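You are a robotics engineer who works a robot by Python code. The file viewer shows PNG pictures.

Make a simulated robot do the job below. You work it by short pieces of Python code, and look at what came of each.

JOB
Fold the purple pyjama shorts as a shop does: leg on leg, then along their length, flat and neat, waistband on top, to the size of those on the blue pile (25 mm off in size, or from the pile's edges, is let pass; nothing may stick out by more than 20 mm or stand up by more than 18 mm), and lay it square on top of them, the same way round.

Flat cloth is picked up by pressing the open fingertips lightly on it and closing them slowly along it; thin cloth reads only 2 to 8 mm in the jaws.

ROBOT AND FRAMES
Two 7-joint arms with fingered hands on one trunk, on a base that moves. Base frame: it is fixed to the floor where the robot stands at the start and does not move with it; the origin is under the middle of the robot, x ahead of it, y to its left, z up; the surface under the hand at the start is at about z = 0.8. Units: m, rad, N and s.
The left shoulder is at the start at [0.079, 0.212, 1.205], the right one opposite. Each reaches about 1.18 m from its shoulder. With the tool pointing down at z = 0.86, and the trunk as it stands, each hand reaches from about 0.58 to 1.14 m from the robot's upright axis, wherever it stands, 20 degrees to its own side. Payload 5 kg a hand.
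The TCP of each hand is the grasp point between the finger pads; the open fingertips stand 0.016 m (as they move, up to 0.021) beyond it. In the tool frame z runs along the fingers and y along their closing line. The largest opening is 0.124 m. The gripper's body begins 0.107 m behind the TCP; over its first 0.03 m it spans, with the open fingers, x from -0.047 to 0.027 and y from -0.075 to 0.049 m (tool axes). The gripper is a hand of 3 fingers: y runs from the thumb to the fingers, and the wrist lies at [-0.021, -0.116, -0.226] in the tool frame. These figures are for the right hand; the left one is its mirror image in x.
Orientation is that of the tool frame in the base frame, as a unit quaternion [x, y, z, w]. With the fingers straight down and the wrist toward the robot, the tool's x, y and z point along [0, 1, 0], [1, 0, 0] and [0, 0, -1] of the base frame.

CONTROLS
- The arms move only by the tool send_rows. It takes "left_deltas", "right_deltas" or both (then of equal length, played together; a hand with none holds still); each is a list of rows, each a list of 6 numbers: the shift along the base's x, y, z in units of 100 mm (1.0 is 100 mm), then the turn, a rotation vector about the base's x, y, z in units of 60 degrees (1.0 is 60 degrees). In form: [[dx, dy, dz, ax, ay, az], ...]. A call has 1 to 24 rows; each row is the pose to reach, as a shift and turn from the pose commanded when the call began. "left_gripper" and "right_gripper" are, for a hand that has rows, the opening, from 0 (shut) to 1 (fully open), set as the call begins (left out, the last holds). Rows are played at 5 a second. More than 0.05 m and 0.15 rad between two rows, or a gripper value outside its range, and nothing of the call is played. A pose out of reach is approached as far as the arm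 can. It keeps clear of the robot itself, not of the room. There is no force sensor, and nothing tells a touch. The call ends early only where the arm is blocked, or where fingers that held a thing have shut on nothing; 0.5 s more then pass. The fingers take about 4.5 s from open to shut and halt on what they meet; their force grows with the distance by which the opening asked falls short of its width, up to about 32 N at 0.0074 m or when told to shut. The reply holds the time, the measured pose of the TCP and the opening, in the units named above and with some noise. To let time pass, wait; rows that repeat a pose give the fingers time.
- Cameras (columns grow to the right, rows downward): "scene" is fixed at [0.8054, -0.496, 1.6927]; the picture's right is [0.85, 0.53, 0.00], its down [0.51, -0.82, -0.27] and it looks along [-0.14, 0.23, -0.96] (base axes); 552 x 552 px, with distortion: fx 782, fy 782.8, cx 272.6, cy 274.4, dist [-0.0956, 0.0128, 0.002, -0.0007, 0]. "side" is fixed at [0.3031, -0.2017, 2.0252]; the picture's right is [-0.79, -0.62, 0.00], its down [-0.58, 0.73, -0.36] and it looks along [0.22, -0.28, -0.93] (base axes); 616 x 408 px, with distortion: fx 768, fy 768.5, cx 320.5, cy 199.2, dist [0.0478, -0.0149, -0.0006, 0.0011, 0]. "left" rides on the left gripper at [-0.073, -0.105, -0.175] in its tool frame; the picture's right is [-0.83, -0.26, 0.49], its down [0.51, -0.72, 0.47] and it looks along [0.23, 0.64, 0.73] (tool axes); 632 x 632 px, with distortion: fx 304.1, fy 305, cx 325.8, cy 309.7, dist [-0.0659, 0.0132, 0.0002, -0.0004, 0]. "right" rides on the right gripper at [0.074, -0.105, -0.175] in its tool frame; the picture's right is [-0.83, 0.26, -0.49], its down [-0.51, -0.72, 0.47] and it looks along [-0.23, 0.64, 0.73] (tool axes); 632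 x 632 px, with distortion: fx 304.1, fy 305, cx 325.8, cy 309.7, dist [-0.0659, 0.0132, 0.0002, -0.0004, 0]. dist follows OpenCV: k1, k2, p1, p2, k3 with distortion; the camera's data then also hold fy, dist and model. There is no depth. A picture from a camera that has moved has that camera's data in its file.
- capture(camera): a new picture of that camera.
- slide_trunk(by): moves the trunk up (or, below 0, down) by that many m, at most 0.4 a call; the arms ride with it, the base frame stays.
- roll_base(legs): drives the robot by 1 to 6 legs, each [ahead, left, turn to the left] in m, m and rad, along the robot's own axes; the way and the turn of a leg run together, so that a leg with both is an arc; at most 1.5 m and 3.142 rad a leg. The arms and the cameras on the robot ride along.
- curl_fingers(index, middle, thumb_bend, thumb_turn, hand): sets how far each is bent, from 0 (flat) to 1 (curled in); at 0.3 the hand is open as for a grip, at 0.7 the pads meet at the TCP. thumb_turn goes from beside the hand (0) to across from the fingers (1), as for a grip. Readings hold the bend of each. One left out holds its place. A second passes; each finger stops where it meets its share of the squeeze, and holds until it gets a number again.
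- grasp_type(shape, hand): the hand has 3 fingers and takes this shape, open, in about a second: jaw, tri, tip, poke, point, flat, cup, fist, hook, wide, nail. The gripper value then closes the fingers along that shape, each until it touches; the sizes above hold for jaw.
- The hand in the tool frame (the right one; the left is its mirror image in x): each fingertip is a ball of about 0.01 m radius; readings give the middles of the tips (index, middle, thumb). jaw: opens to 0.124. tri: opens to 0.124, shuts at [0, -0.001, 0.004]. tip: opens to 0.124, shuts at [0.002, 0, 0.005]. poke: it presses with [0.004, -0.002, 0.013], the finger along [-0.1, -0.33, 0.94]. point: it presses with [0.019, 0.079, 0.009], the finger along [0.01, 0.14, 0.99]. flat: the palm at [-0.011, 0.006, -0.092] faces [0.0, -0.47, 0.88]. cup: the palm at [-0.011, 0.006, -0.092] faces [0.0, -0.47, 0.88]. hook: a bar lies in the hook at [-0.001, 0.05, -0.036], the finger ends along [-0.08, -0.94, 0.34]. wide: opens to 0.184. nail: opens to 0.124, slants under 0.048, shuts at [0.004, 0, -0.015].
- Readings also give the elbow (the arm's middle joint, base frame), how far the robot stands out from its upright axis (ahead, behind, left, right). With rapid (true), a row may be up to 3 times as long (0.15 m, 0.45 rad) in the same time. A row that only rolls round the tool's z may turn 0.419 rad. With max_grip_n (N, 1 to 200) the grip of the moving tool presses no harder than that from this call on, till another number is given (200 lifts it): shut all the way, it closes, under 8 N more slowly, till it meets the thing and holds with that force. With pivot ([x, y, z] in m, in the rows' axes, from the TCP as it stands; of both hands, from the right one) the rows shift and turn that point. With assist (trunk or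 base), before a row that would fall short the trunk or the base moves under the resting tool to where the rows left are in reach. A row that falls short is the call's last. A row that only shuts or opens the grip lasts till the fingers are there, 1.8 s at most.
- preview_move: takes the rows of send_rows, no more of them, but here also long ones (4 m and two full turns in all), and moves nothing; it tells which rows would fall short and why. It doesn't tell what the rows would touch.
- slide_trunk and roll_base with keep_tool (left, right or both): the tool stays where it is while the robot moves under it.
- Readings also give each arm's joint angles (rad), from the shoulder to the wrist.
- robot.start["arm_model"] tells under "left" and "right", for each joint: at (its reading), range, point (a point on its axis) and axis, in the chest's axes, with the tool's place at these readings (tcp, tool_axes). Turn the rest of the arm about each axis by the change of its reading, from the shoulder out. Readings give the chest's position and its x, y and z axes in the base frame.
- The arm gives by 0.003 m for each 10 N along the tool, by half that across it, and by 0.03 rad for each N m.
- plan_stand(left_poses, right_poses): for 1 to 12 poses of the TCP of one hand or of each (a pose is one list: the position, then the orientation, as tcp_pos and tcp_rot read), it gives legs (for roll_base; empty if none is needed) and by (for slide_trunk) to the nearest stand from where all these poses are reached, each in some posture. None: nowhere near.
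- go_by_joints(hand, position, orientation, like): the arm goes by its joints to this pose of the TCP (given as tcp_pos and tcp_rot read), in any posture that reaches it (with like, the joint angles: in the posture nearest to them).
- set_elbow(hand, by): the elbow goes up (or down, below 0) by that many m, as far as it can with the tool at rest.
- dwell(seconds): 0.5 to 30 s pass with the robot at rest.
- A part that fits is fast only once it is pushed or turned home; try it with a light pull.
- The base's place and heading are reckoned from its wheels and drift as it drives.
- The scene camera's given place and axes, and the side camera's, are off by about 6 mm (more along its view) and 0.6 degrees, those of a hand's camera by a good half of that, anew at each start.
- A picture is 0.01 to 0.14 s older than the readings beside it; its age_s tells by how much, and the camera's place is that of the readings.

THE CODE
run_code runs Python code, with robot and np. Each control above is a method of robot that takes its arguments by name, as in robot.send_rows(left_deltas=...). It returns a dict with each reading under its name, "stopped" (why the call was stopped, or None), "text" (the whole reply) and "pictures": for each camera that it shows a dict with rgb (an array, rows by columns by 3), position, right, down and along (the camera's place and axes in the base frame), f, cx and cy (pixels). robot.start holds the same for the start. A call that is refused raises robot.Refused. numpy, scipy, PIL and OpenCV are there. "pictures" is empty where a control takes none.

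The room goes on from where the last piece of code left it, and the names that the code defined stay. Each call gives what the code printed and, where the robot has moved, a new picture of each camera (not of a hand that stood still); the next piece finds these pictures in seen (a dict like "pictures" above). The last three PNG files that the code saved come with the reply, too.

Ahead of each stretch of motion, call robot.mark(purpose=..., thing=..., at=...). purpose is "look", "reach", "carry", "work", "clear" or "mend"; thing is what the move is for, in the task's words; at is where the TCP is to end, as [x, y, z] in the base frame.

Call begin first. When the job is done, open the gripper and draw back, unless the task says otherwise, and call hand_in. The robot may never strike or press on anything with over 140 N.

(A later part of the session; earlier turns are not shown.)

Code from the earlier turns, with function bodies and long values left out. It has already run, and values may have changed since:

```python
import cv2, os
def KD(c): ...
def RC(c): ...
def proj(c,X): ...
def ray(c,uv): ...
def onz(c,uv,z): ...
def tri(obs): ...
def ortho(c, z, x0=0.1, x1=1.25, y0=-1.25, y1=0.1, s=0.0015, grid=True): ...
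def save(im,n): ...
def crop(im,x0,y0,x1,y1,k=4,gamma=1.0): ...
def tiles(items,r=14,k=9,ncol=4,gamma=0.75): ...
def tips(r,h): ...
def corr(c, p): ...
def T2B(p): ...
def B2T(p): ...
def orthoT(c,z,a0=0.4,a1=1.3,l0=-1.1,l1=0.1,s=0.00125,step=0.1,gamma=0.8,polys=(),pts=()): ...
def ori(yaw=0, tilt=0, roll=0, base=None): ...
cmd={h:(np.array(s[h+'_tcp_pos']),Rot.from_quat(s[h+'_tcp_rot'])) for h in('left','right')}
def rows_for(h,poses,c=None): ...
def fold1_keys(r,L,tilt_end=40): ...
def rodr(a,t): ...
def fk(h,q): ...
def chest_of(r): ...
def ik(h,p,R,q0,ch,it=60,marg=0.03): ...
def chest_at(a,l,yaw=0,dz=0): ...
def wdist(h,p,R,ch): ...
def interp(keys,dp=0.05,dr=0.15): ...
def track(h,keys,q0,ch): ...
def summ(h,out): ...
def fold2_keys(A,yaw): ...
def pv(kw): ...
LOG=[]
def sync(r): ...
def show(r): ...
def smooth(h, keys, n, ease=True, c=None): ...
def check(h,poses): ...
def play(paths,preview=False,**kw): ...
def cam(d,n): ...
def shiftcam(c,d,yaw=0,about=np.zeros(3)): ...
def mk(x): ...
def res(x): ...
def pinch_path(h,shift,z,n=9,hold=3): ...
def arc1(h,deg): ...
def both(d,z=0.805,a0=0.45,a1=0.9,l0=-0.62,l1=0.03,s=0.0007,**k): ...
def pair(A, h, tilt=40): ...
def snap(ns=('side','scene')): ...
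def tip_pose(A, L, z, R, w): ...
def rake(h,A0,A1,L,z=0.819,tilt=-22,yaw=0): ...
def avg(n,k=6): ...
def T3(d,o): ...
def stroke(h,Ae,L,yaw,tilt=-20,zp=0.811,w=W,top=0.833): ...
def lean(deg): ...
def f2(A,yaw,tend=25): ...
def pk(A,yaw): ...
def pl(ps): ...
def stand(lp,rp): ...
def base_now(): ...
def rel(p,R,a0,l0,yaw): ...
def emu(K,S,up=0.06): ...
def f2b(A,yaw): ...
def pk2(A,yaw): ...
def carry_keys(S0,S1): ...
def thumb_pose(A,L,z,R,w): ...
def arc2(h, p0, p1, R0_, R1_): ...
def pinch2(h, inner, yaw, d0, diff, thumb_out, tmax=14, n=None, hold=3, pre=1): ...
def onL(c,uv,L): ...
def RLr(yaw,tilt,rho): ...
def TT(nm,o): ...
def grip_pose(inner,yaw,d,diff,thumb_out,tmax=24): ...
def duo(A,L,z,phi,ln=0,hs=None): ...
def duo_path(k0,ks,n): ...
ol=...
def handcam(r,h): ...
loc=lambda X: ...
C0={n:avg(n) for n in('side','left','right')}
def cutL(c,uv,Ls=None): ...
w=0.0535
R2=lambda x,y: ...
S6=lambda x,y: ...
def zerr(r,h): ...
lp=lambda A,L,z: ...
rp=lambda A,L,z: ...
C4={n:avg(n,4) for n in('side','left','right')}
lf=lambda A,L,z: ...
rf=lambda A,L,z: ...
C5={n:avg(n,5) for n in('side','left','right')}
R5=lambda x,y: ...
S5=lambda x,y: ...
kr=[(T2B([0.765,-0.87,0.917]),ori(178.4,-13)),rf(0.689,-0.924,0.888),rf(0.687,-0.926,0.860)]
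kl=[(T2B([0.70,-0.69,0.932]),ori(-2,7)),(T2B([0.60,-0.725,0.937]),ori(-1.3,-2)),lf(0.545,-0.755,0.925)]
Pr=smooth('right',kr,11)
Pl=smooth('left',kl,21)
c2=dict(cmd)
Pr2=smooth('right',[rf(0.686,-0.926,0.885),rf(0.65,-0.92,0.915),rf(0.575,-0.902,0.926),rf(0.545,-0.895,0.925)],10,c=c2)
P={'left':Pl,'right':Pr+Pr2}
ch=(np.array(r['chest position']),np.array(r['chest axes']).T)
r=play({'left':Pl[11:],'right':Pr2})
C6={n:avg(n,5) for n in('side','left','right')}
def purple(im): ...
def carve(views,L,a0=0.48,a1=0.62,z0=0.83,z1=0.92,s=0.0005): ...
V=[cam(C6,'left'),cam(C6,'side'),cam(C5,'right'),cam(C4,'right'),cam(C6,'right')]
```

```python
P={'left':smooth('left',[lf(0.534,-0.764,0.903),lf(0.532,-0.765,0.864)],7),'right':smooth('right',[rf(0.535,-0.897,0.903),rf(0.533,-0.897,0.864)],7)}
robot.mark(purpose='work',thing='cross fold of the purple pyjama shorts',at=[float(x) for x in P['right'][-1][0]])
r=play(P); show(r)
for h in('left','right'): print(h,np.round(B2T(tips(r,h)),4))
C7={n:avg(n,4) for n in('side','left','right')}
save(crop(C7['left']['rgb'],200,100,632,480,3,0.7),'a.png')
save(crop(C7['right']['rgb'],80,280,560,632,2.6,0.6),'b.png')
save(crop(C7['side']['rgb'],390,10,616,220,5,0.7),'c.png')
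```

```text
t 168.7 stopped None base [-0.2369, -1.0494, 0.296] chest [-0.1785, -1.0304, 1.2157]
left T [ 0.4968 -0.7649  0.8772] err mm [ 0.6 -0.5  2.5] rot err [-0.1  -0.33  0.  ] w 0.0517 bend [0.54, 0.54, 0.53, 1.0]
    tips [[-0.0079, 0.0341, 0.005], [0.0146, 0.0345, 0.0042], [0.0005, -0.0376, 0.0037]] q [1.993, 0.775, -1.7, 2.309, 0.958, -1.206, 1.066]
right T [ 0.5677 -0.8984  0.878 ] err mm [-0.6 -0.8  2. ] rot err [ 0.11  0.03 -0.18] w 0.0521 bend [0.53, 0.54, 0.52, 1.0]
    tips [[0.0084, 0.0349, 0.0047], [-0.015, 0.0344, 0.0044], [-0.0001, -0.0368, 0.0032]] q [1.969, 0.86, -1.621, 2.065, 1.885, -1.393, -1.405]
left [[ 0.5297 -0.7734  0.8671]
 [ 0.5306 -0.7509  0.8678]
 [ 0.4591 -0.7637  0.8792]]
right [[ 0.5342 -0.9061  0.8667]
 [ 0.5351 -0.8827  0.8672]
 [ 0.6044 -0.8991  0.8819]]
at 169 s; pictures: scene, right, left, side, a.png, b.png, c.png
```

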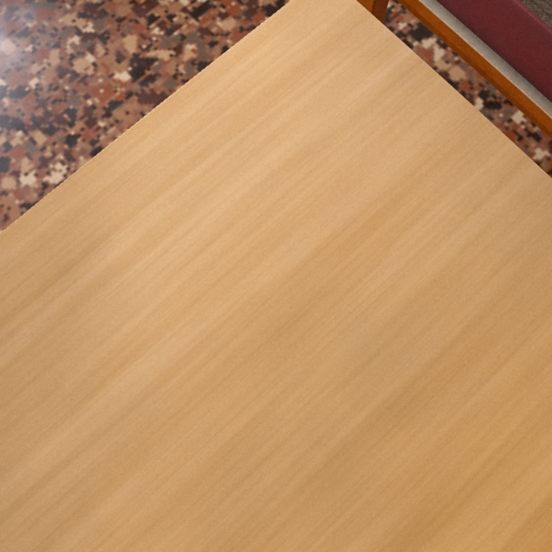

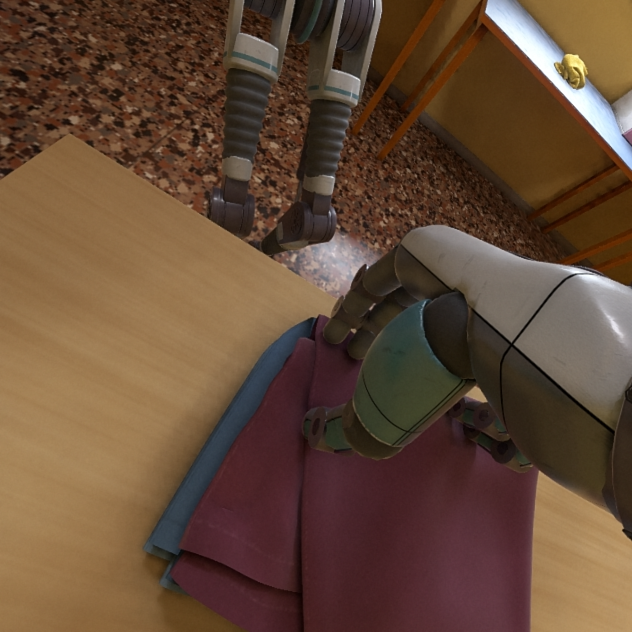

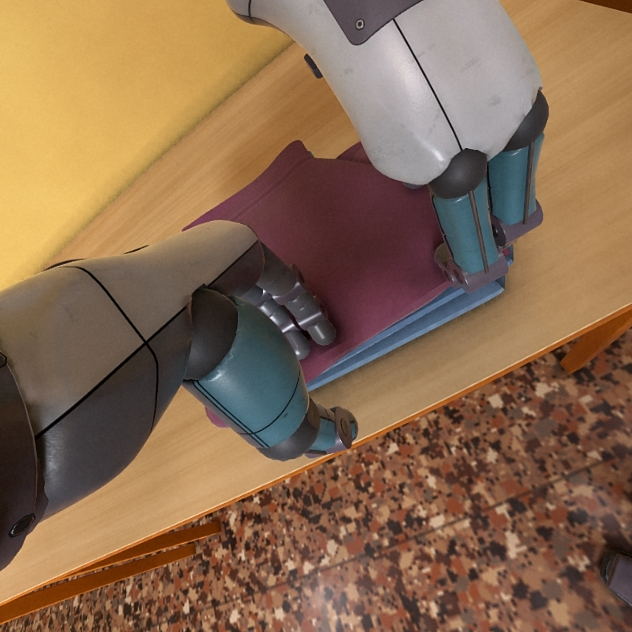

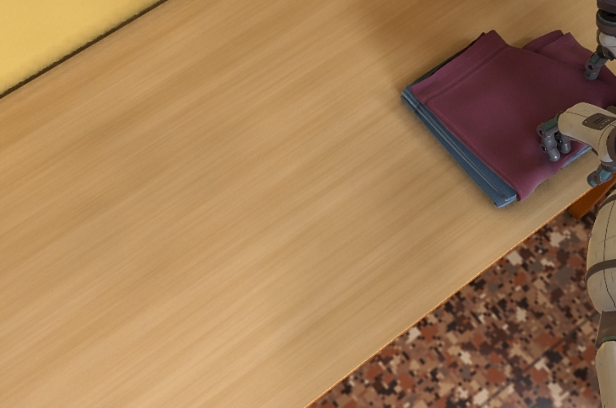

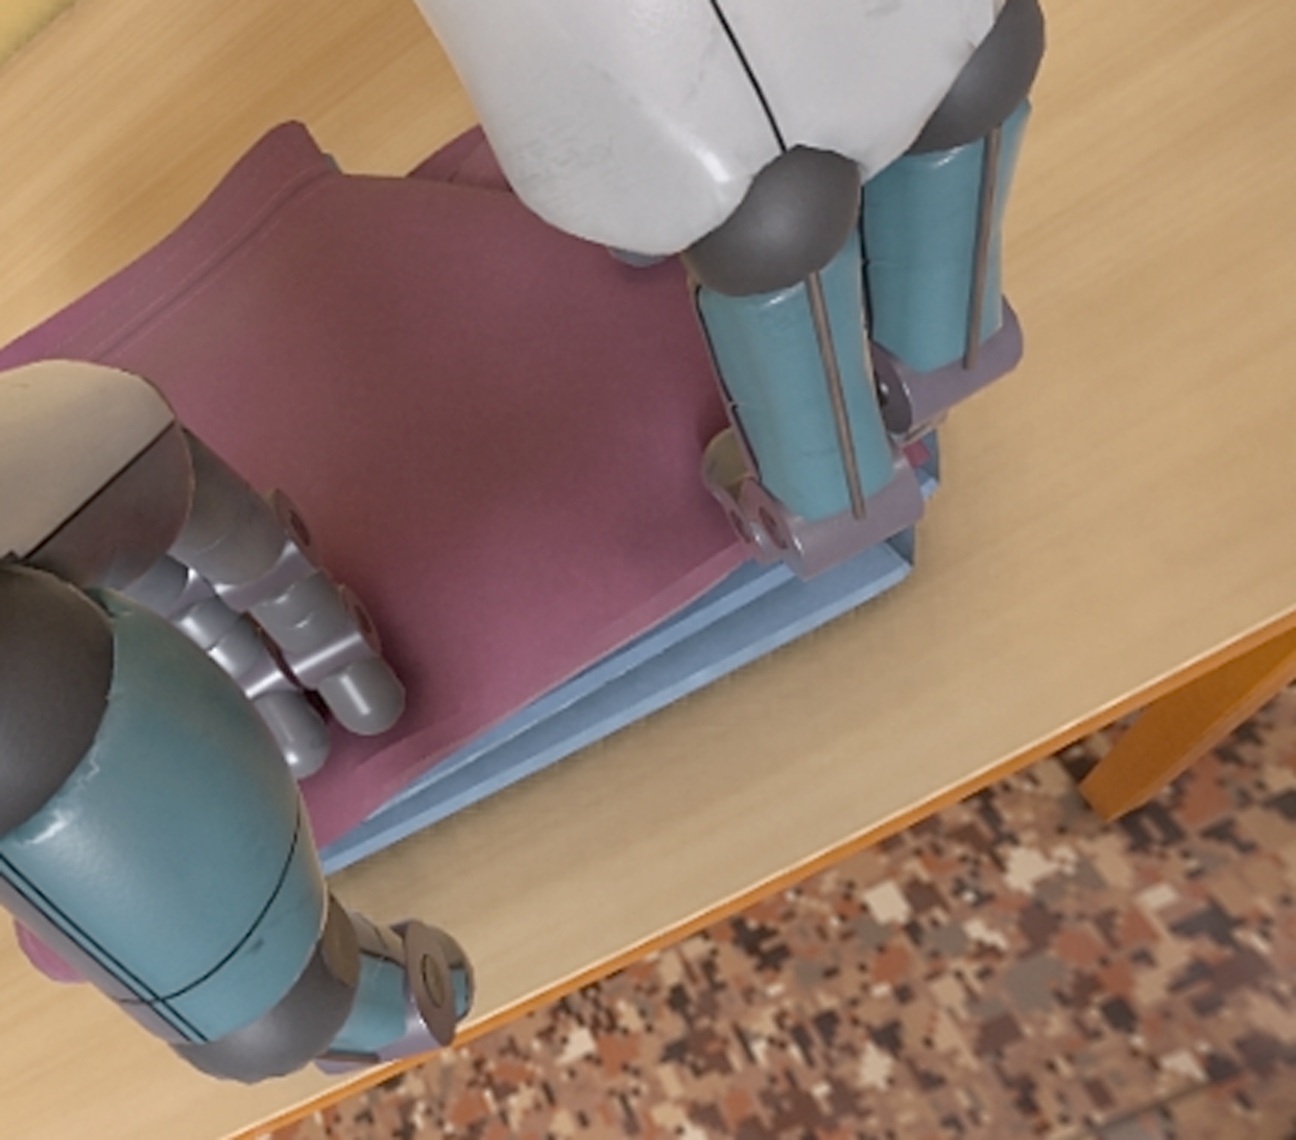

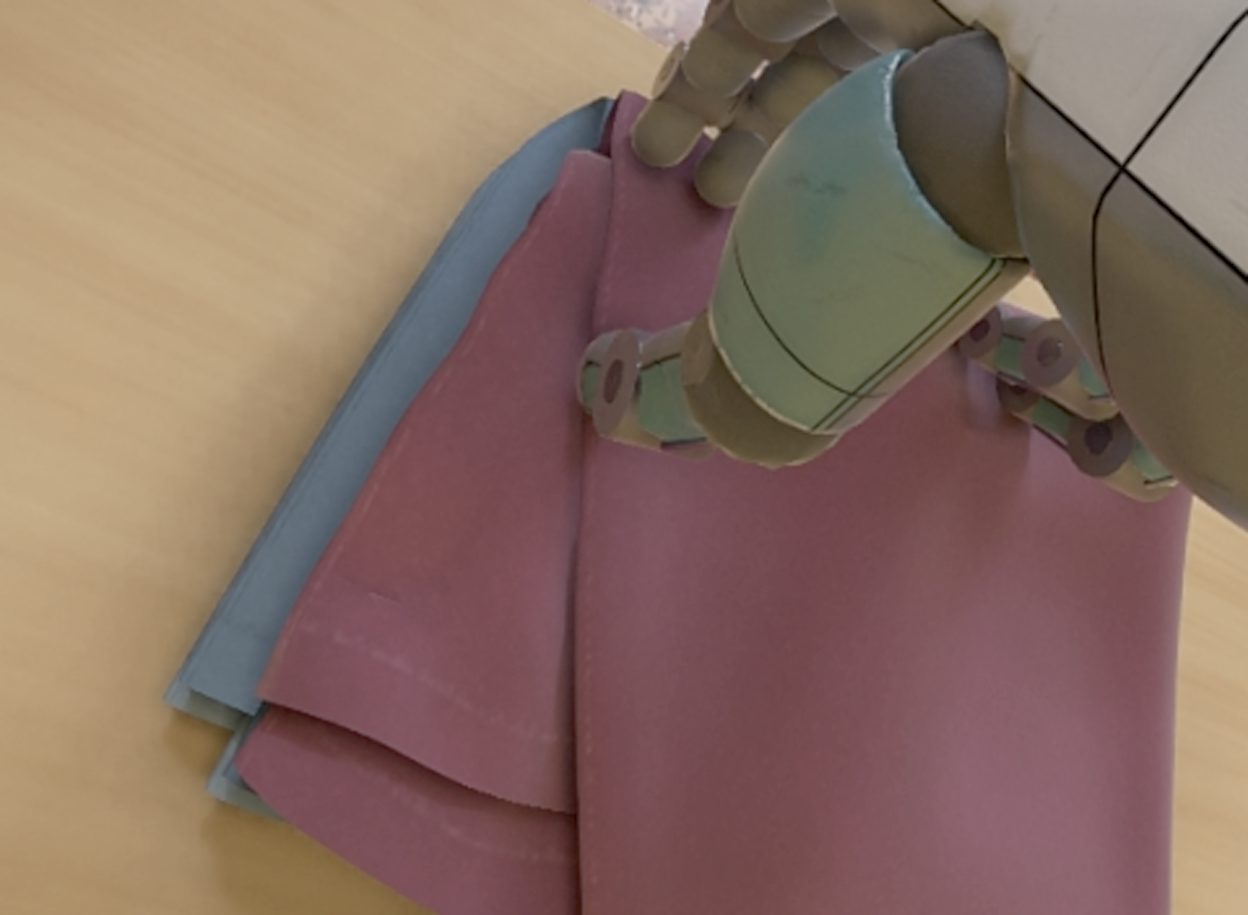

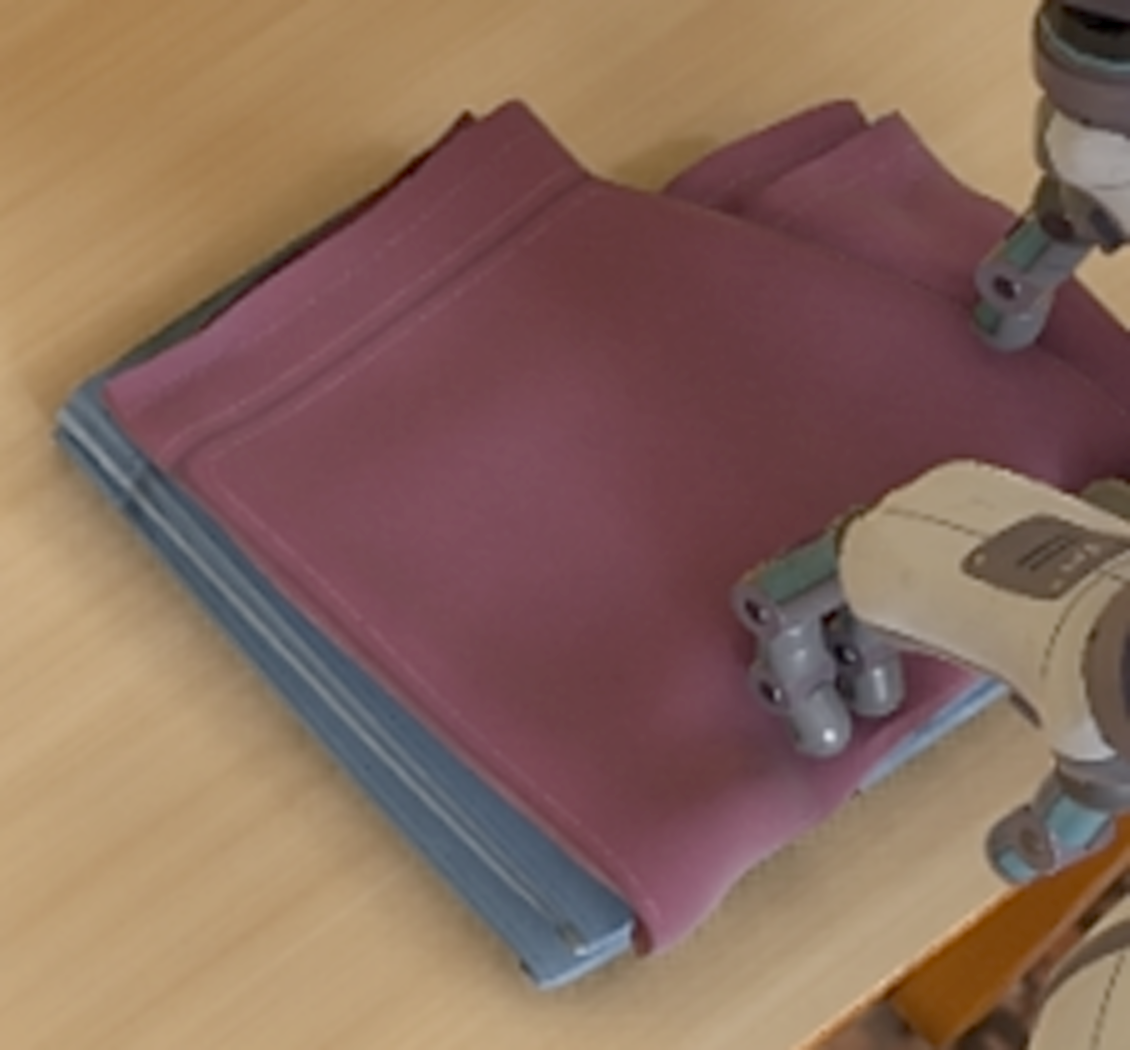

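```python
C7['side']=avg('side',12)
cs=cam(C7,'side')
save(np.hstack([orthoT(cs,0.84,0.48,0.58,-0.80,-0.60,0.00025,0.01,0.65),orthoT(cs,0.86,0.48,0.58,-0.80,-0.60,0.00025,0.01,0.65)]),'a.png')
save(np.hstack([orthoT(cs,0.84,0.72,0.82,-0.87,-0.60,0.0003,0.01,0.65),orthoT(cs,0.858,0.72,0.82,-0.87,-0.60,0.0003,0.01,0.65)]),'b.png')
save(np.hstack([orthoT(cam(C0,'left'),0.838,0.48,0.58,-0.90,-0.60,0.00035,0.01,0.65),orthoT(cam(C0,'side'),0.838,0.48,0.58,-0.90,-0.60,0.00035,0.01,0.65)]),'c.png')
```

```text
at 173 s; pictures: a.png, b.png, c.png
```

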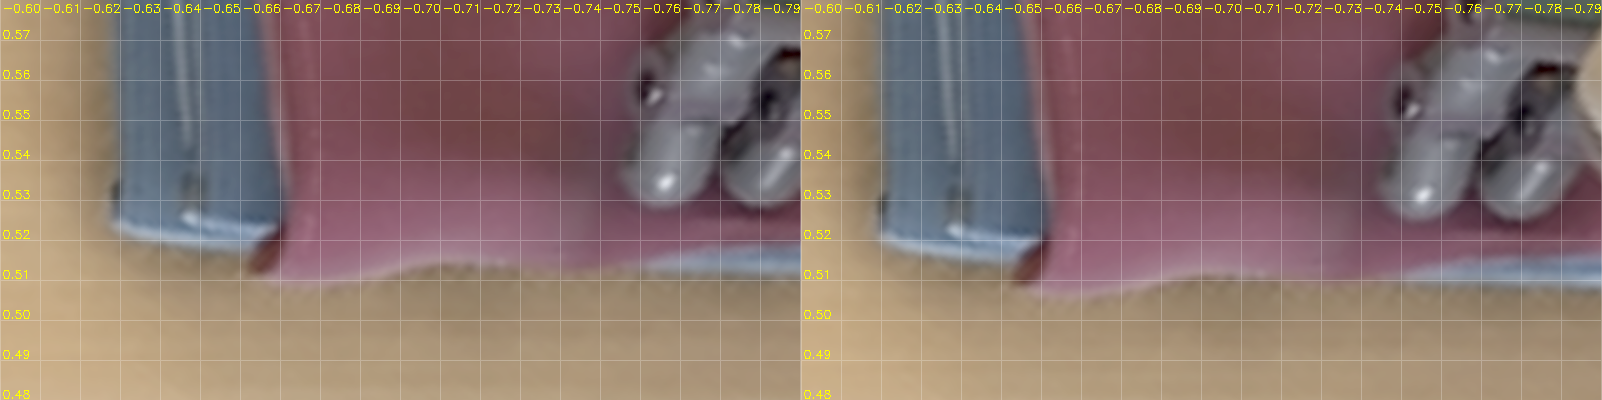

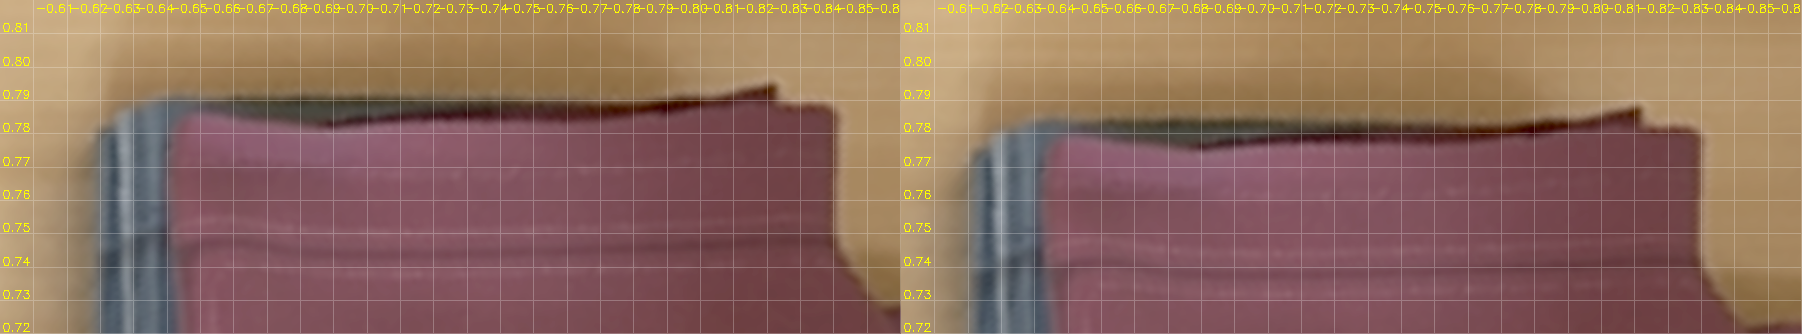

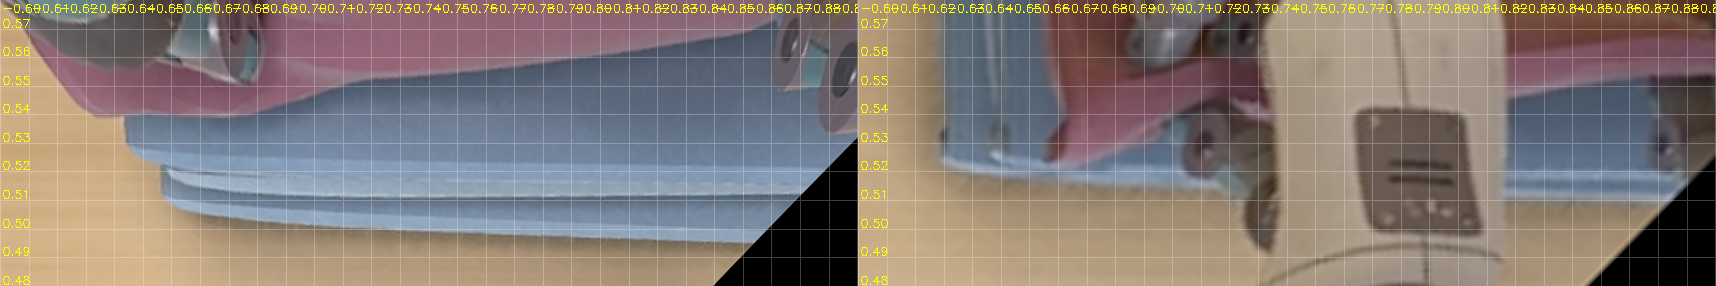

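```python
RL3=ori(0,-14); lg=lambda A,L,z:tip_pose(A,L,z,RL3,w)
kl=[lf(0.532,-0.764,0.888),(T2B([0.53,-0.745,0.915]),ori(-1,-10)),(T2B([0.62,-0.70,0.92]),ori(0,-12)),lg(0.738,-0.684,0.892),lg(0.746,-0.683,0.8635)]
Pl=smooth('left',kl,15)
play({'left':Pl},True)
r=LOG[-1]; ch=(np.array(r['chest position']),np.array(r['chest axes']).T)
o=track('left',Pl,r['left_joint angles'],ch)
wr=np.array(cmd['right'][0])+cmd['right'][1].apply([-0.021,-0.116,-0.226]); print('right wrist',B2T(wr))
for (p,R),(q,e,pts) in zip(Pl,o):
    c=p+R.apply([-0.073,-0.105,-0.175]); cr_=cmd['right'][1].inv().apply(c-cmd['right'][0])
    print(np.round(B2T(p),3),'cam',np.round(B2T(c),3),'in right tool',np.round(cr_,3),'wrist',np.round(B2T(pts[5]),3),np.round(q,2))
```

```text
{'left': array([0.026, 0.009])} every row is in reach
right wrist [ 0.63941335 -0.87785425  1.11994012]
[ 0.496 -0.764  0.884] cam [ 0.419 -0.836  1.073] in right tool [-0.059  0.11  -0.222] wrist [ 0.418 -0.742  1.124] [ 2.01  0.77 -1.69  2.31  0.98 -1.21  1.06]
[ 0.496 -0.763  0.898] cam [ 0.419 -0.835  1.087] in right tool [-0.06   0.108 -0.236] wrist [ 0.418 -0.741  1.138] [ 2.03  0.78 -1.68  2.31  1.01 -1.22  1.05]
[ 0.508 -0.756  0.909] cam [ 0.432 -0.828  1.099] in right tool [-0.067  0.092 -0.245] wrist [ 0.432 -0.734  1.151] [ 2.05  0.77 -1.67  2.28  1.06 -1.22  1.02]
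[ 0.531 -0.745  0.915] cam [ 0.457 -0.816  1.106] in right tool [-0.079  0.067 -0.247] wrist [ 0.456 -0.722  1.157] [ 2.06  0.75 -1.66  2.22  1.11 -1.21  0.97]
[ 0.55  -0.734  0.917] cam [ 0.477 -0.806  1.108] in right tool [-0.09   0.047 -0.246] wrist [ 0.477 -0.712  1.16 ] [ 2.07  0.74 -1.66  2.16  1.14 -1.2   0.93]
[ 0.569 -0.723  0.918] cam [ 0.498 -0.795  1.11 ] in right tool [-0.101  0.026 -0.244] wrist [ 0.498 -0.701  1.162] [ 2.07  0.72 -1.65  2.1   1.16 -1.19  0.89]
[ 0.589 -0.712  0.919] cam [ 0.52  -0.785  1.112] in right tool [-0.112  0.004 -0.241] wrist [ 0.52  -0.69   1.163] [ 2.07  0.7  -1.65  2.03  1.19 -1.18  0.85]
[ 0.61  -0.703  0.92 ] cam [ 0.542 -0.776  1.113] in right tool [-0.121 -0.018 -0.238] wrist [ 0.542 -0.682  1.164] [ 2.08  0.67 -1.65  1.97  1.22 -1.18  0.81]
[ 0.631 -0.697  0.92 ] cam [ 0.566 -0.77   1.113] in right tool [-0.127 -0.041 -0.234] wrist [ 0.566 -0.676  1.165] [ 2.08  0.64 -1.64  1.9   1.24 -1.17  0.77]
[ 0.657 -0.692  0.918] cam [ 0.593 -0.765  1.112] in right tool [-0.133 -0.067 -0.227] wrist [ 0.594 -0.671  1.163] [ 2.07  0.6  -1.64  1.82  1.26 -1.17  0.73]
[ 0.681 -0.688  0.914] cam [ 0.619 -0.761  1.108] in right tool [-0.138 -0.092 -0.219] wrist [ 0.62  -0.666  1.16 ] [ 2.07  0.55 -1.64  1.74  1.28 -1.16  0.69]
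[ 0.699 -0.685  0.908] cam [ 0.639 -0.758  1.103] in right tool [-0.141 -0.11  -0.21 ] wrist [ 0.641 -0.663  1.155] [ 2.06  0.52 -1.64  1.68  1.3  -1.16  0.65]
[ 0.707 -0.683  0.899] cam [ 0.648 -0.756  1.094] in right tool [-0.143 -0.117 -0.199] wrist [ 0.649 -0.662  1.146] [ 2.05  0.5  -1.65  1.65  1.29 -1.15  0.64]
[ 0.71  -0.683  0.885] cam [ 0.651 -0.756  1.08 ] in right tool [-0.143 -0.118 -0.185] wrist [ 0.653 -0.662  1.132] [ 2.04  0.5  -1.66  1.63  1.28 -1.13  0.64]
[ 0.711 -0.683  0.877] cam [ 0.652 -0.756  1.072] in right tool [-0.143 -0.117 -0.177] wrist [ 0.654 -0.662  1.124] [ 2.03  0.49 -1.66  1.63  1.27 -1.13  0.64]
at 176 s; pictures: scene, side
```

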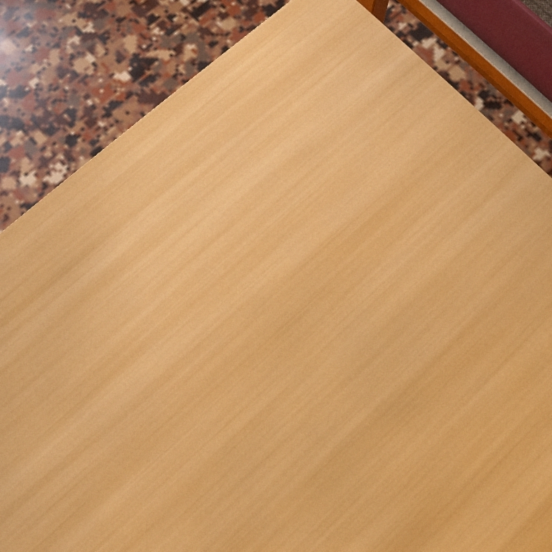

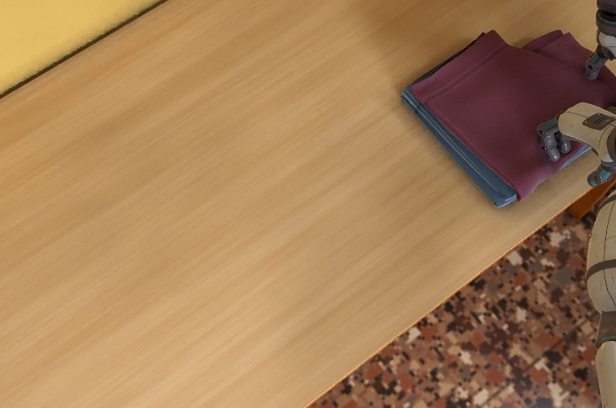

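```python
kl=[lf(0.532,-0.764,0.888),(T2B([0.53,-0.745,0.915]),ori(-1,-10)),(T2B([0.62,-0.70,0.92]),ori(0,-12)),lg(0.744,-0.684,0.892),lg(0.752,-0.683,0.8625)]
Pl=smooth('left',kl,15)
robot.mark(purpose='reach',thing='waistband of the purple pyjama shorts',at=[float(x) for x in Pl[-1][0]])
r=play({'left':Pl}); print(zerr(r,'left'),np.round(B2T(tips(r,'left')),4))
C8={n:avg(n,3) for n in('side','left','right')}
Pl=[lg(0.752+0.016*u,-0.683+0.001*u,0.8623) for u in(0.08,0.22,0.42,0.62,0.8,0.93,1.0)]
robot.mark(purpose='work',thing='waistband of the purple pyjama shorts',at=[float(x) for x in Pl[-1][0]])
r=play({'left':Pl}); print(zerr(r,'left'),np.round(B2T(tips(r,'left')),4))
C9={n:avg(n,3) for n in('side','left','right')}
save(np.hstack([orthoT(cam(C8,'left'),0.857,0.64,0.82,-0.88,-0.6,0.0004,0.02,0.7,polys=[ol]),orthoT(cam(C9,'left'),0.857,0.64,0.82,-0.88,-0.6,0.0004,0.02,0.7,polys=[ol])]),'a.png')
save(np.hstack([crop(C8['right']['rgb'],400,370,600,632,3.5,0.6),crop(C9['right']['rgb'],400,370,600,632,3.5,0.6)]),'b.png')
save(np.hstack([crop(C8['side']['rgb'],390,10,616,220,3.5,0.7),crop(C9['side']['rgb'],390,10,616,220,3.5,0.7)]),'c.png')
```

```text
0.9095073262122 [[ 0.7501 -0.6942  0.8636]
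 [ 0.7501 -0.6679  0.8644]
 [ 0.6799 -0.683   0.8825]]
0.909507326212311 [[ 0.766  -0.6905  0.8636]
 [ 0.7676 -0.6666  0.8631]
 [ 0.6953 -0.6818  0.8823]]
at 181 s; pictures: scene, left, side, a.png, b.png, c.png
```

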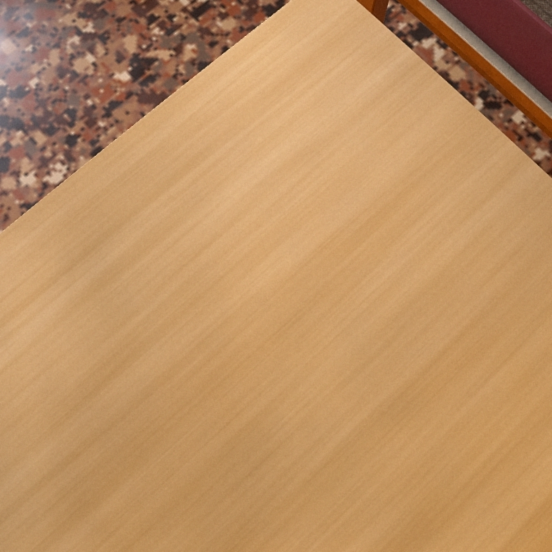

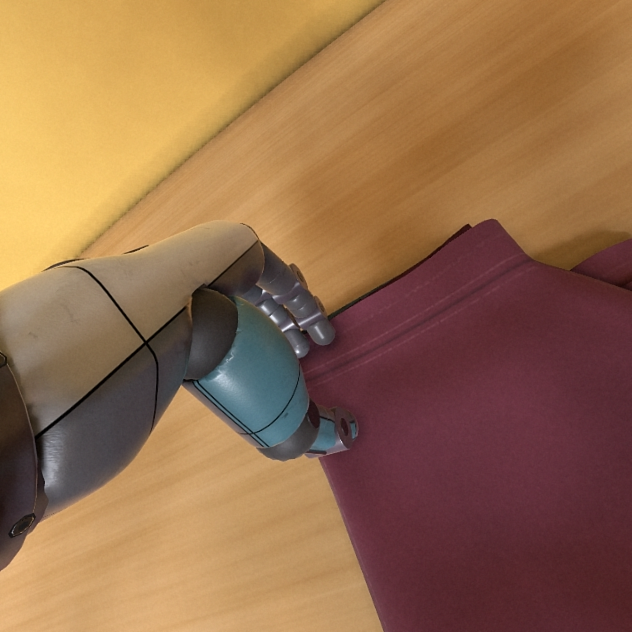

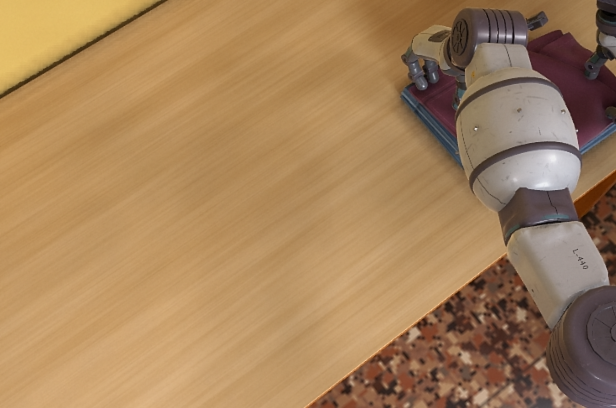

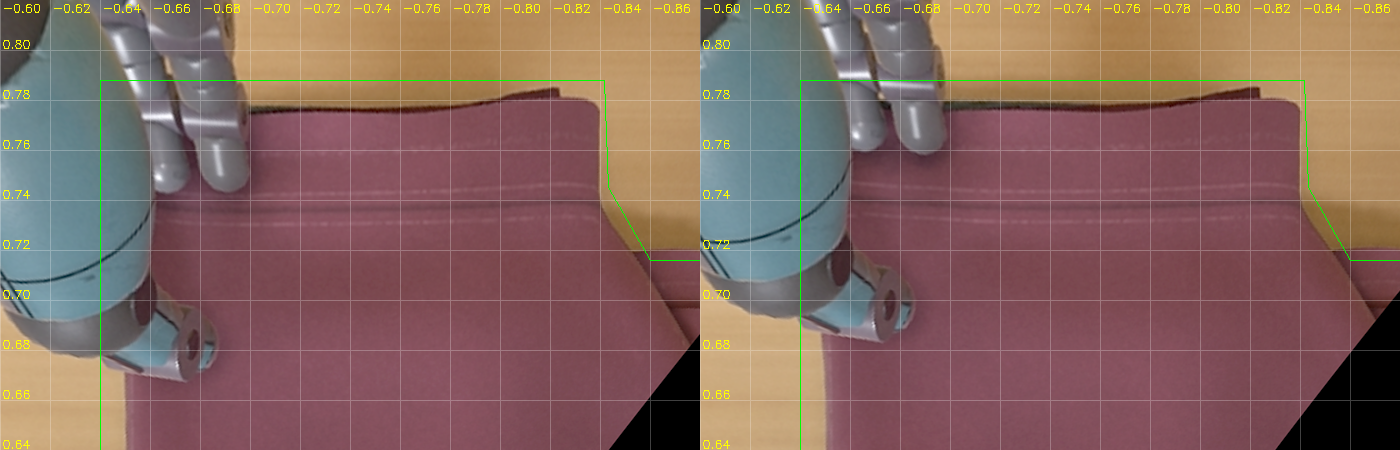

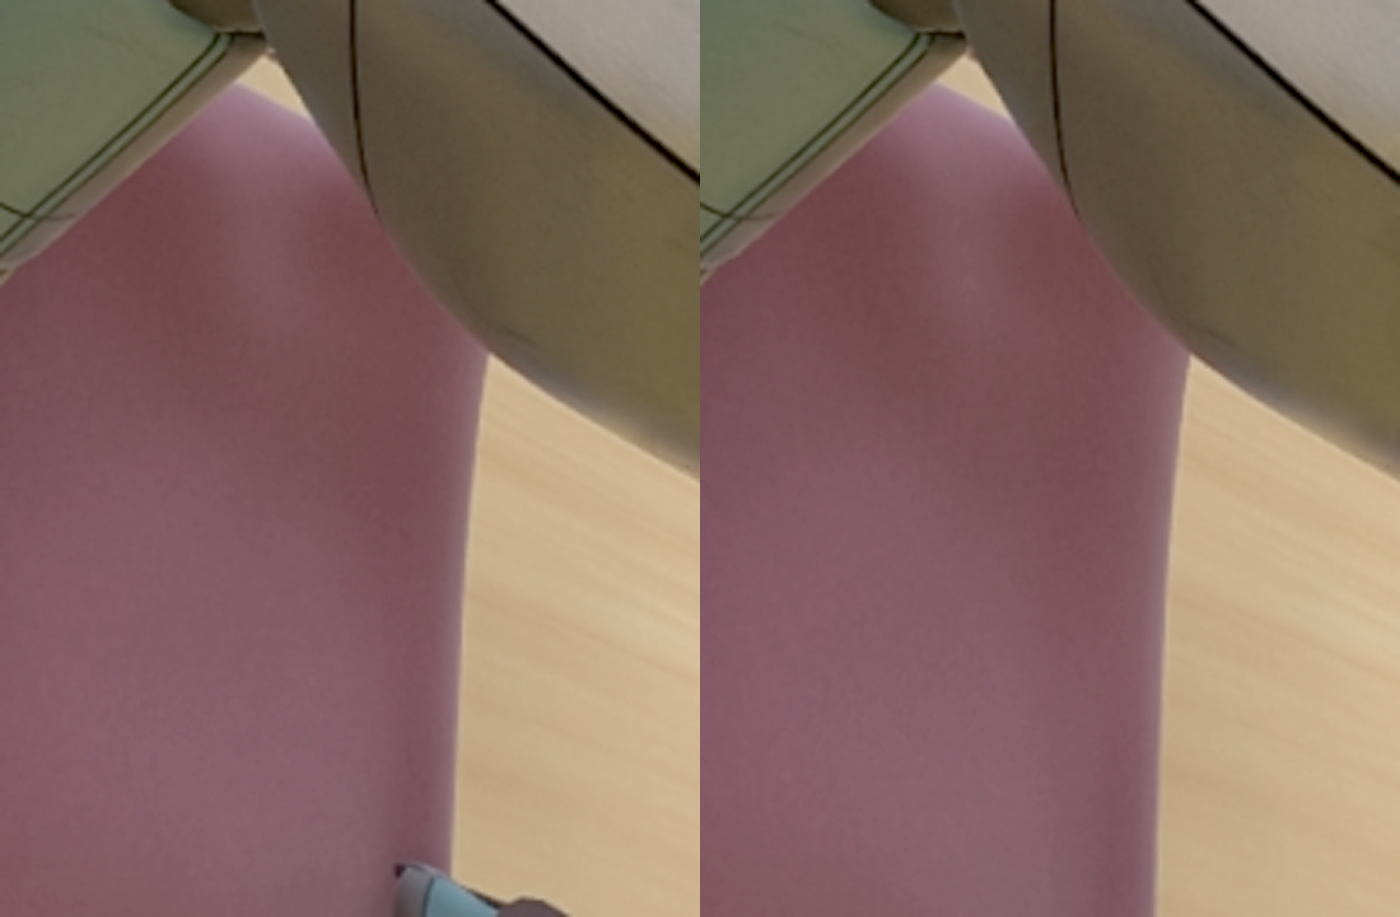

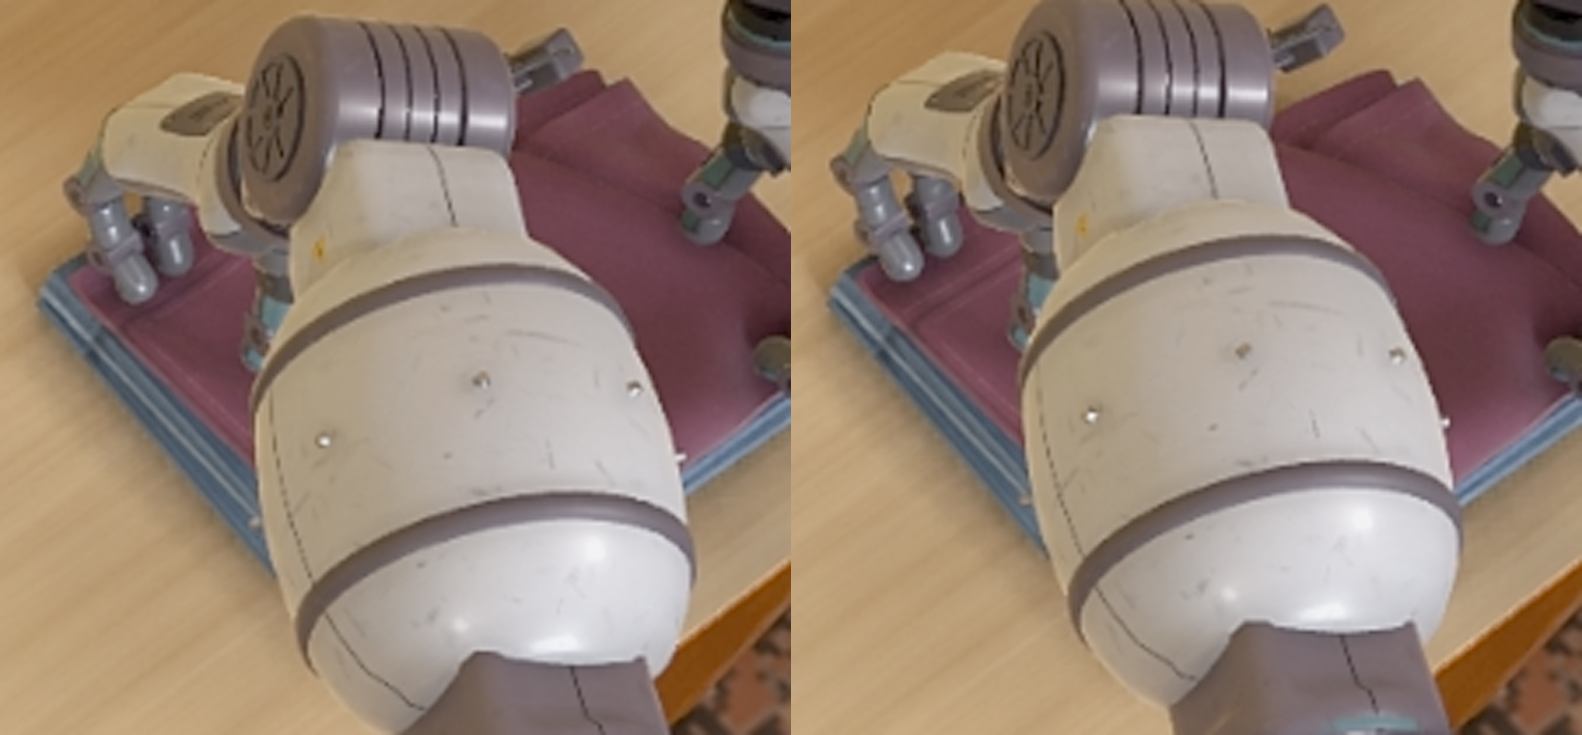

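```python
Pl=[lg(0.768,-0.682,0.8605)]+[lg(0.768+0.008*u,-0.682,0.8603) for u in(0.1,0.3,0.55,0.8,1.0)]
robot.mark(purpose='mend',thing='waistband of the purple pyjama shorts',at=[float(x) for x in Pl[-1][0]])
r=play({'left':Pl}); show(r); print(np.round(B2T(tips(r,'left')),4))
C10={n:avg(n,3) for n in('side','left','right')}
save(np.hstack([orthoT(cam(C9,'left'),0.857,0.64,0.82,-0.88,-0.6,0.0004,0.02,0.7,polys=[ol]),orthoT(cam(C10,'left'),0.857,0.64,0.82,-0.88,-0.6,0.0004,0.02,0.7,polys=[ol])]),'a.png')
save(np.hstack([crop(C9['side']['rgb'],390,10,616,220,3.5,0.7),crop(C10['side']['rgb'],390,10,616,220,3.5,0.7)]),'c.png')
```

```text
t 183.0 stopped None base [-0.2369, -1.0494, 0.296] chest [-0.178, -1.0303, 1.2155]
left T [ 0.741  -0.6828  0.8747] err mm [-0.3 -0.8  0.6] rot err [ 0.02 -0.3  -0.18] w 0.0513 bend [0.53, 0.53, 0.53, 1.0]
    tips [[-0.0091, 0.0357, 0.0048], [0.0163, 0.0348, 0.0059], [0.0005, -0.0376, 0.0037]] q [2.016, 0.442, -1.646, 1.536, 1.286, -1.117, 0.593]
right T [ 0.5685 -0.8983  0.8779] err mm [ 0.2 -0.7  1.9] rot err [ 0.18  0.12 -0.17] w 0.0528 bend [0.53, 0.53, 0.52, 1.0]
    tips [[0.0086, 0.0346, 0.0052], [-0.015, 0.0364, 0.0054], [-0.0001, -0.0368, 0.0032]] q [1.969, 0.862, -1.62, 2.063, 1.887, -1.393, -1.407]
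[[ 0.7745 -0.692   0.8616]
 [ 0.7735 -0.6666  0.8607]
 [ 0.7036 -0.6821  0.88  ]]
at 183 s; pictures: scene, left, side, a.png, c.png
```

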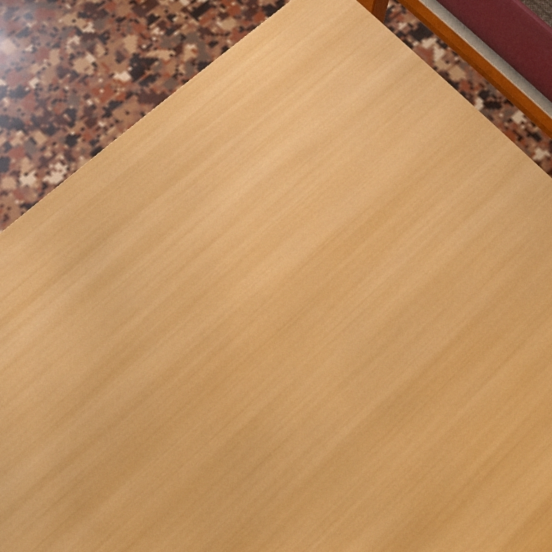

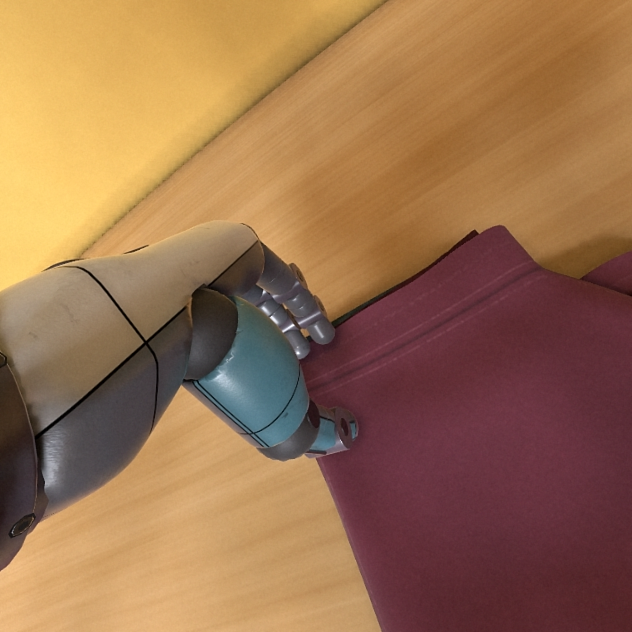

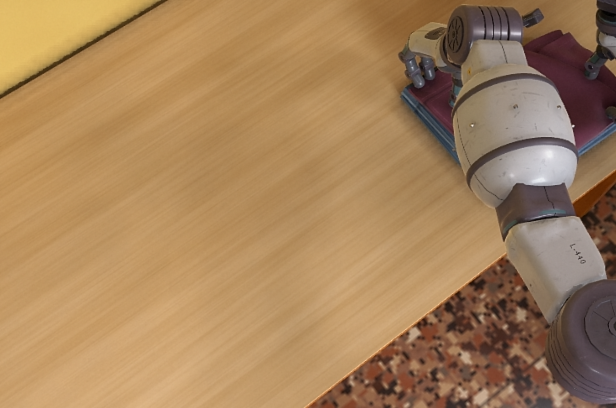

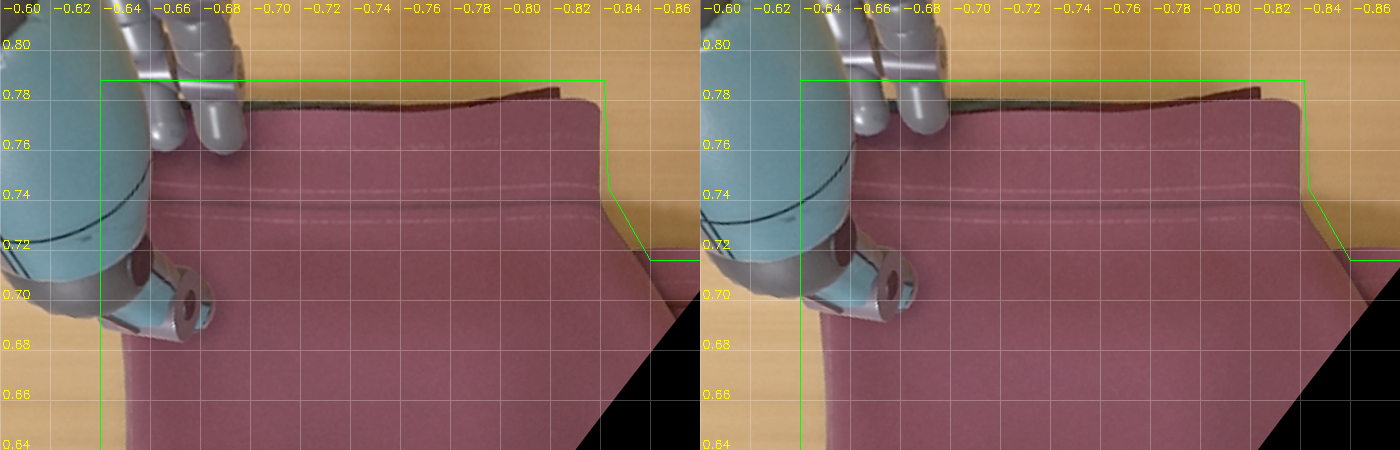

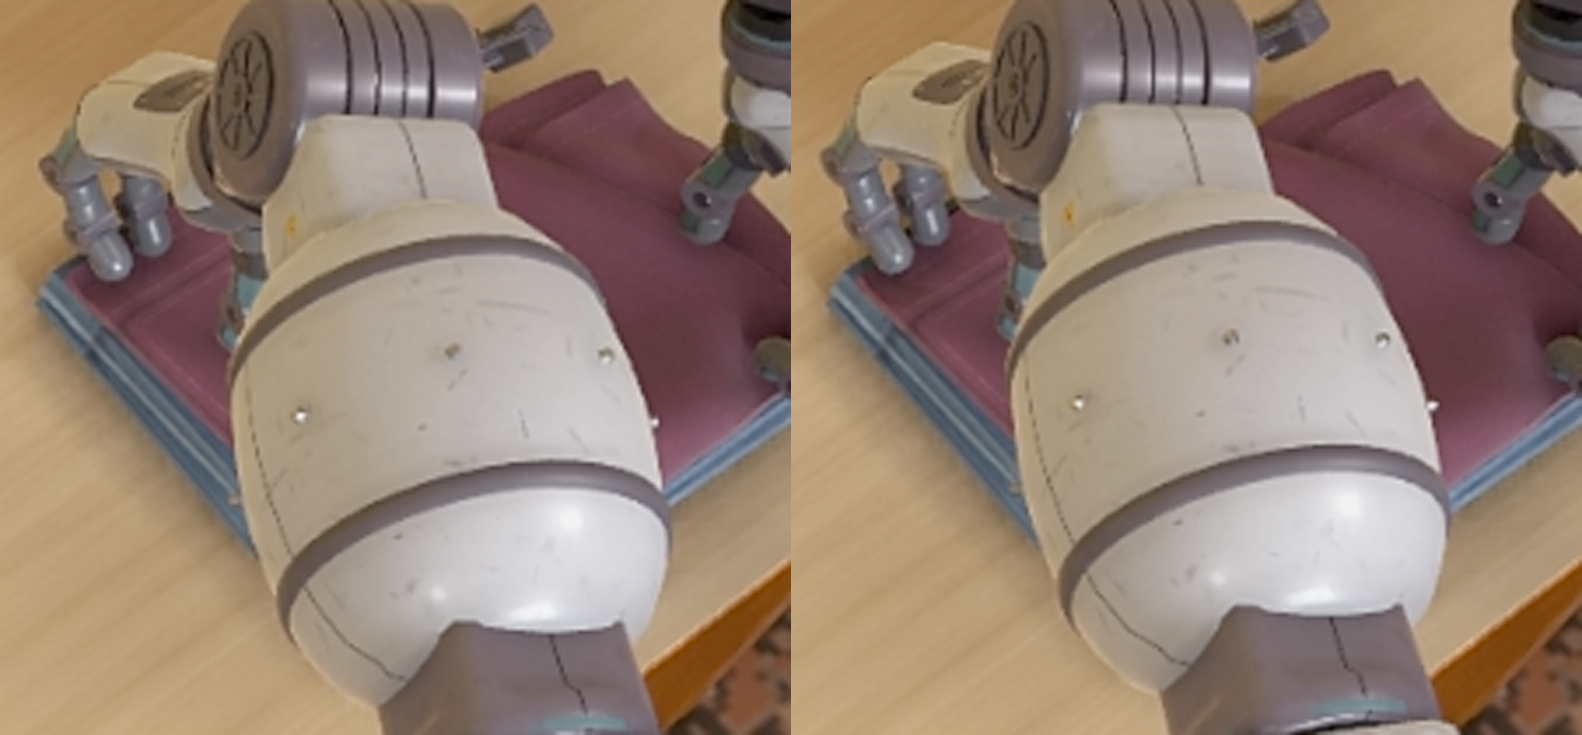

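```python
Pl=[lg(0.775,-0.682,0.868),lg(0.769,-0.682,0.877),lg(0.759,-0.682,0.878),lg(0.753,-0.682,0.871),lg(0.752,-0.682,0.863),lg(0.752,-0.682,0.8585)]
robot.mark(purpose='mend',thing='waistband of the purple pyjama shorts',at=[float(x) for x in Pl[-1][0]])
r=play({'left':Pl}); show(r); print(np.round(B2T(tips(r,'left')),4))
C11={n:avg(n,3) for n in('side','left')}
save(np.hstack([crop(C10['left']['rgb'],270,280,420,420,5,0.7),crop(C11['left']['rgb'],270,280,420,420,5,0.7)]),'a.png')
```

```text
t 184.8 stopped None base [-0.2369, -1.0494, 0.296] chest [-0.1786, -1.0306, 1.2168]
left T [ 0.7178 -0.6829  0.8756] err mm [ 0.5 -0.9  3.3] rot err [-0.03 -0.57 -0.24] w 0.0517 bend [0.53, 0.54, 0.53, 1.0]
    tips [[-0.0091, 0.0357, 0.0048], [0.0163, 0.0348, 0.0059], [0.0005, -0.0376, 0.0037]] q [2.016, 0.485, -1.651, 1.611, 1.264, -1.117, 0.63]
right T [ 0.5682 -0.8985  0.8781] err mm [-0.1 -0.9  2.1] rot err [ 0.18  0.12 -0.17] w 0.0528 bend [0.53, 0.53, 0.52, 1.0]
    tips [[0.0086, 0.0358, 0.0056], [-0.015, 0.0364, 0.0054], [-0.0001, -0.0368, 0.0032]] q [1.967, 0.86, -1.621, 2.063, 1.885, -1.391, -1.407]
[[ 0.7514 -0.6921  0.8626]
 [ 0.7504 -0.6667  0.8618]
 [ 0.6804 -0.6822  0.8807]]
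at 185 s; pictures: scene, left, side, a.png
```

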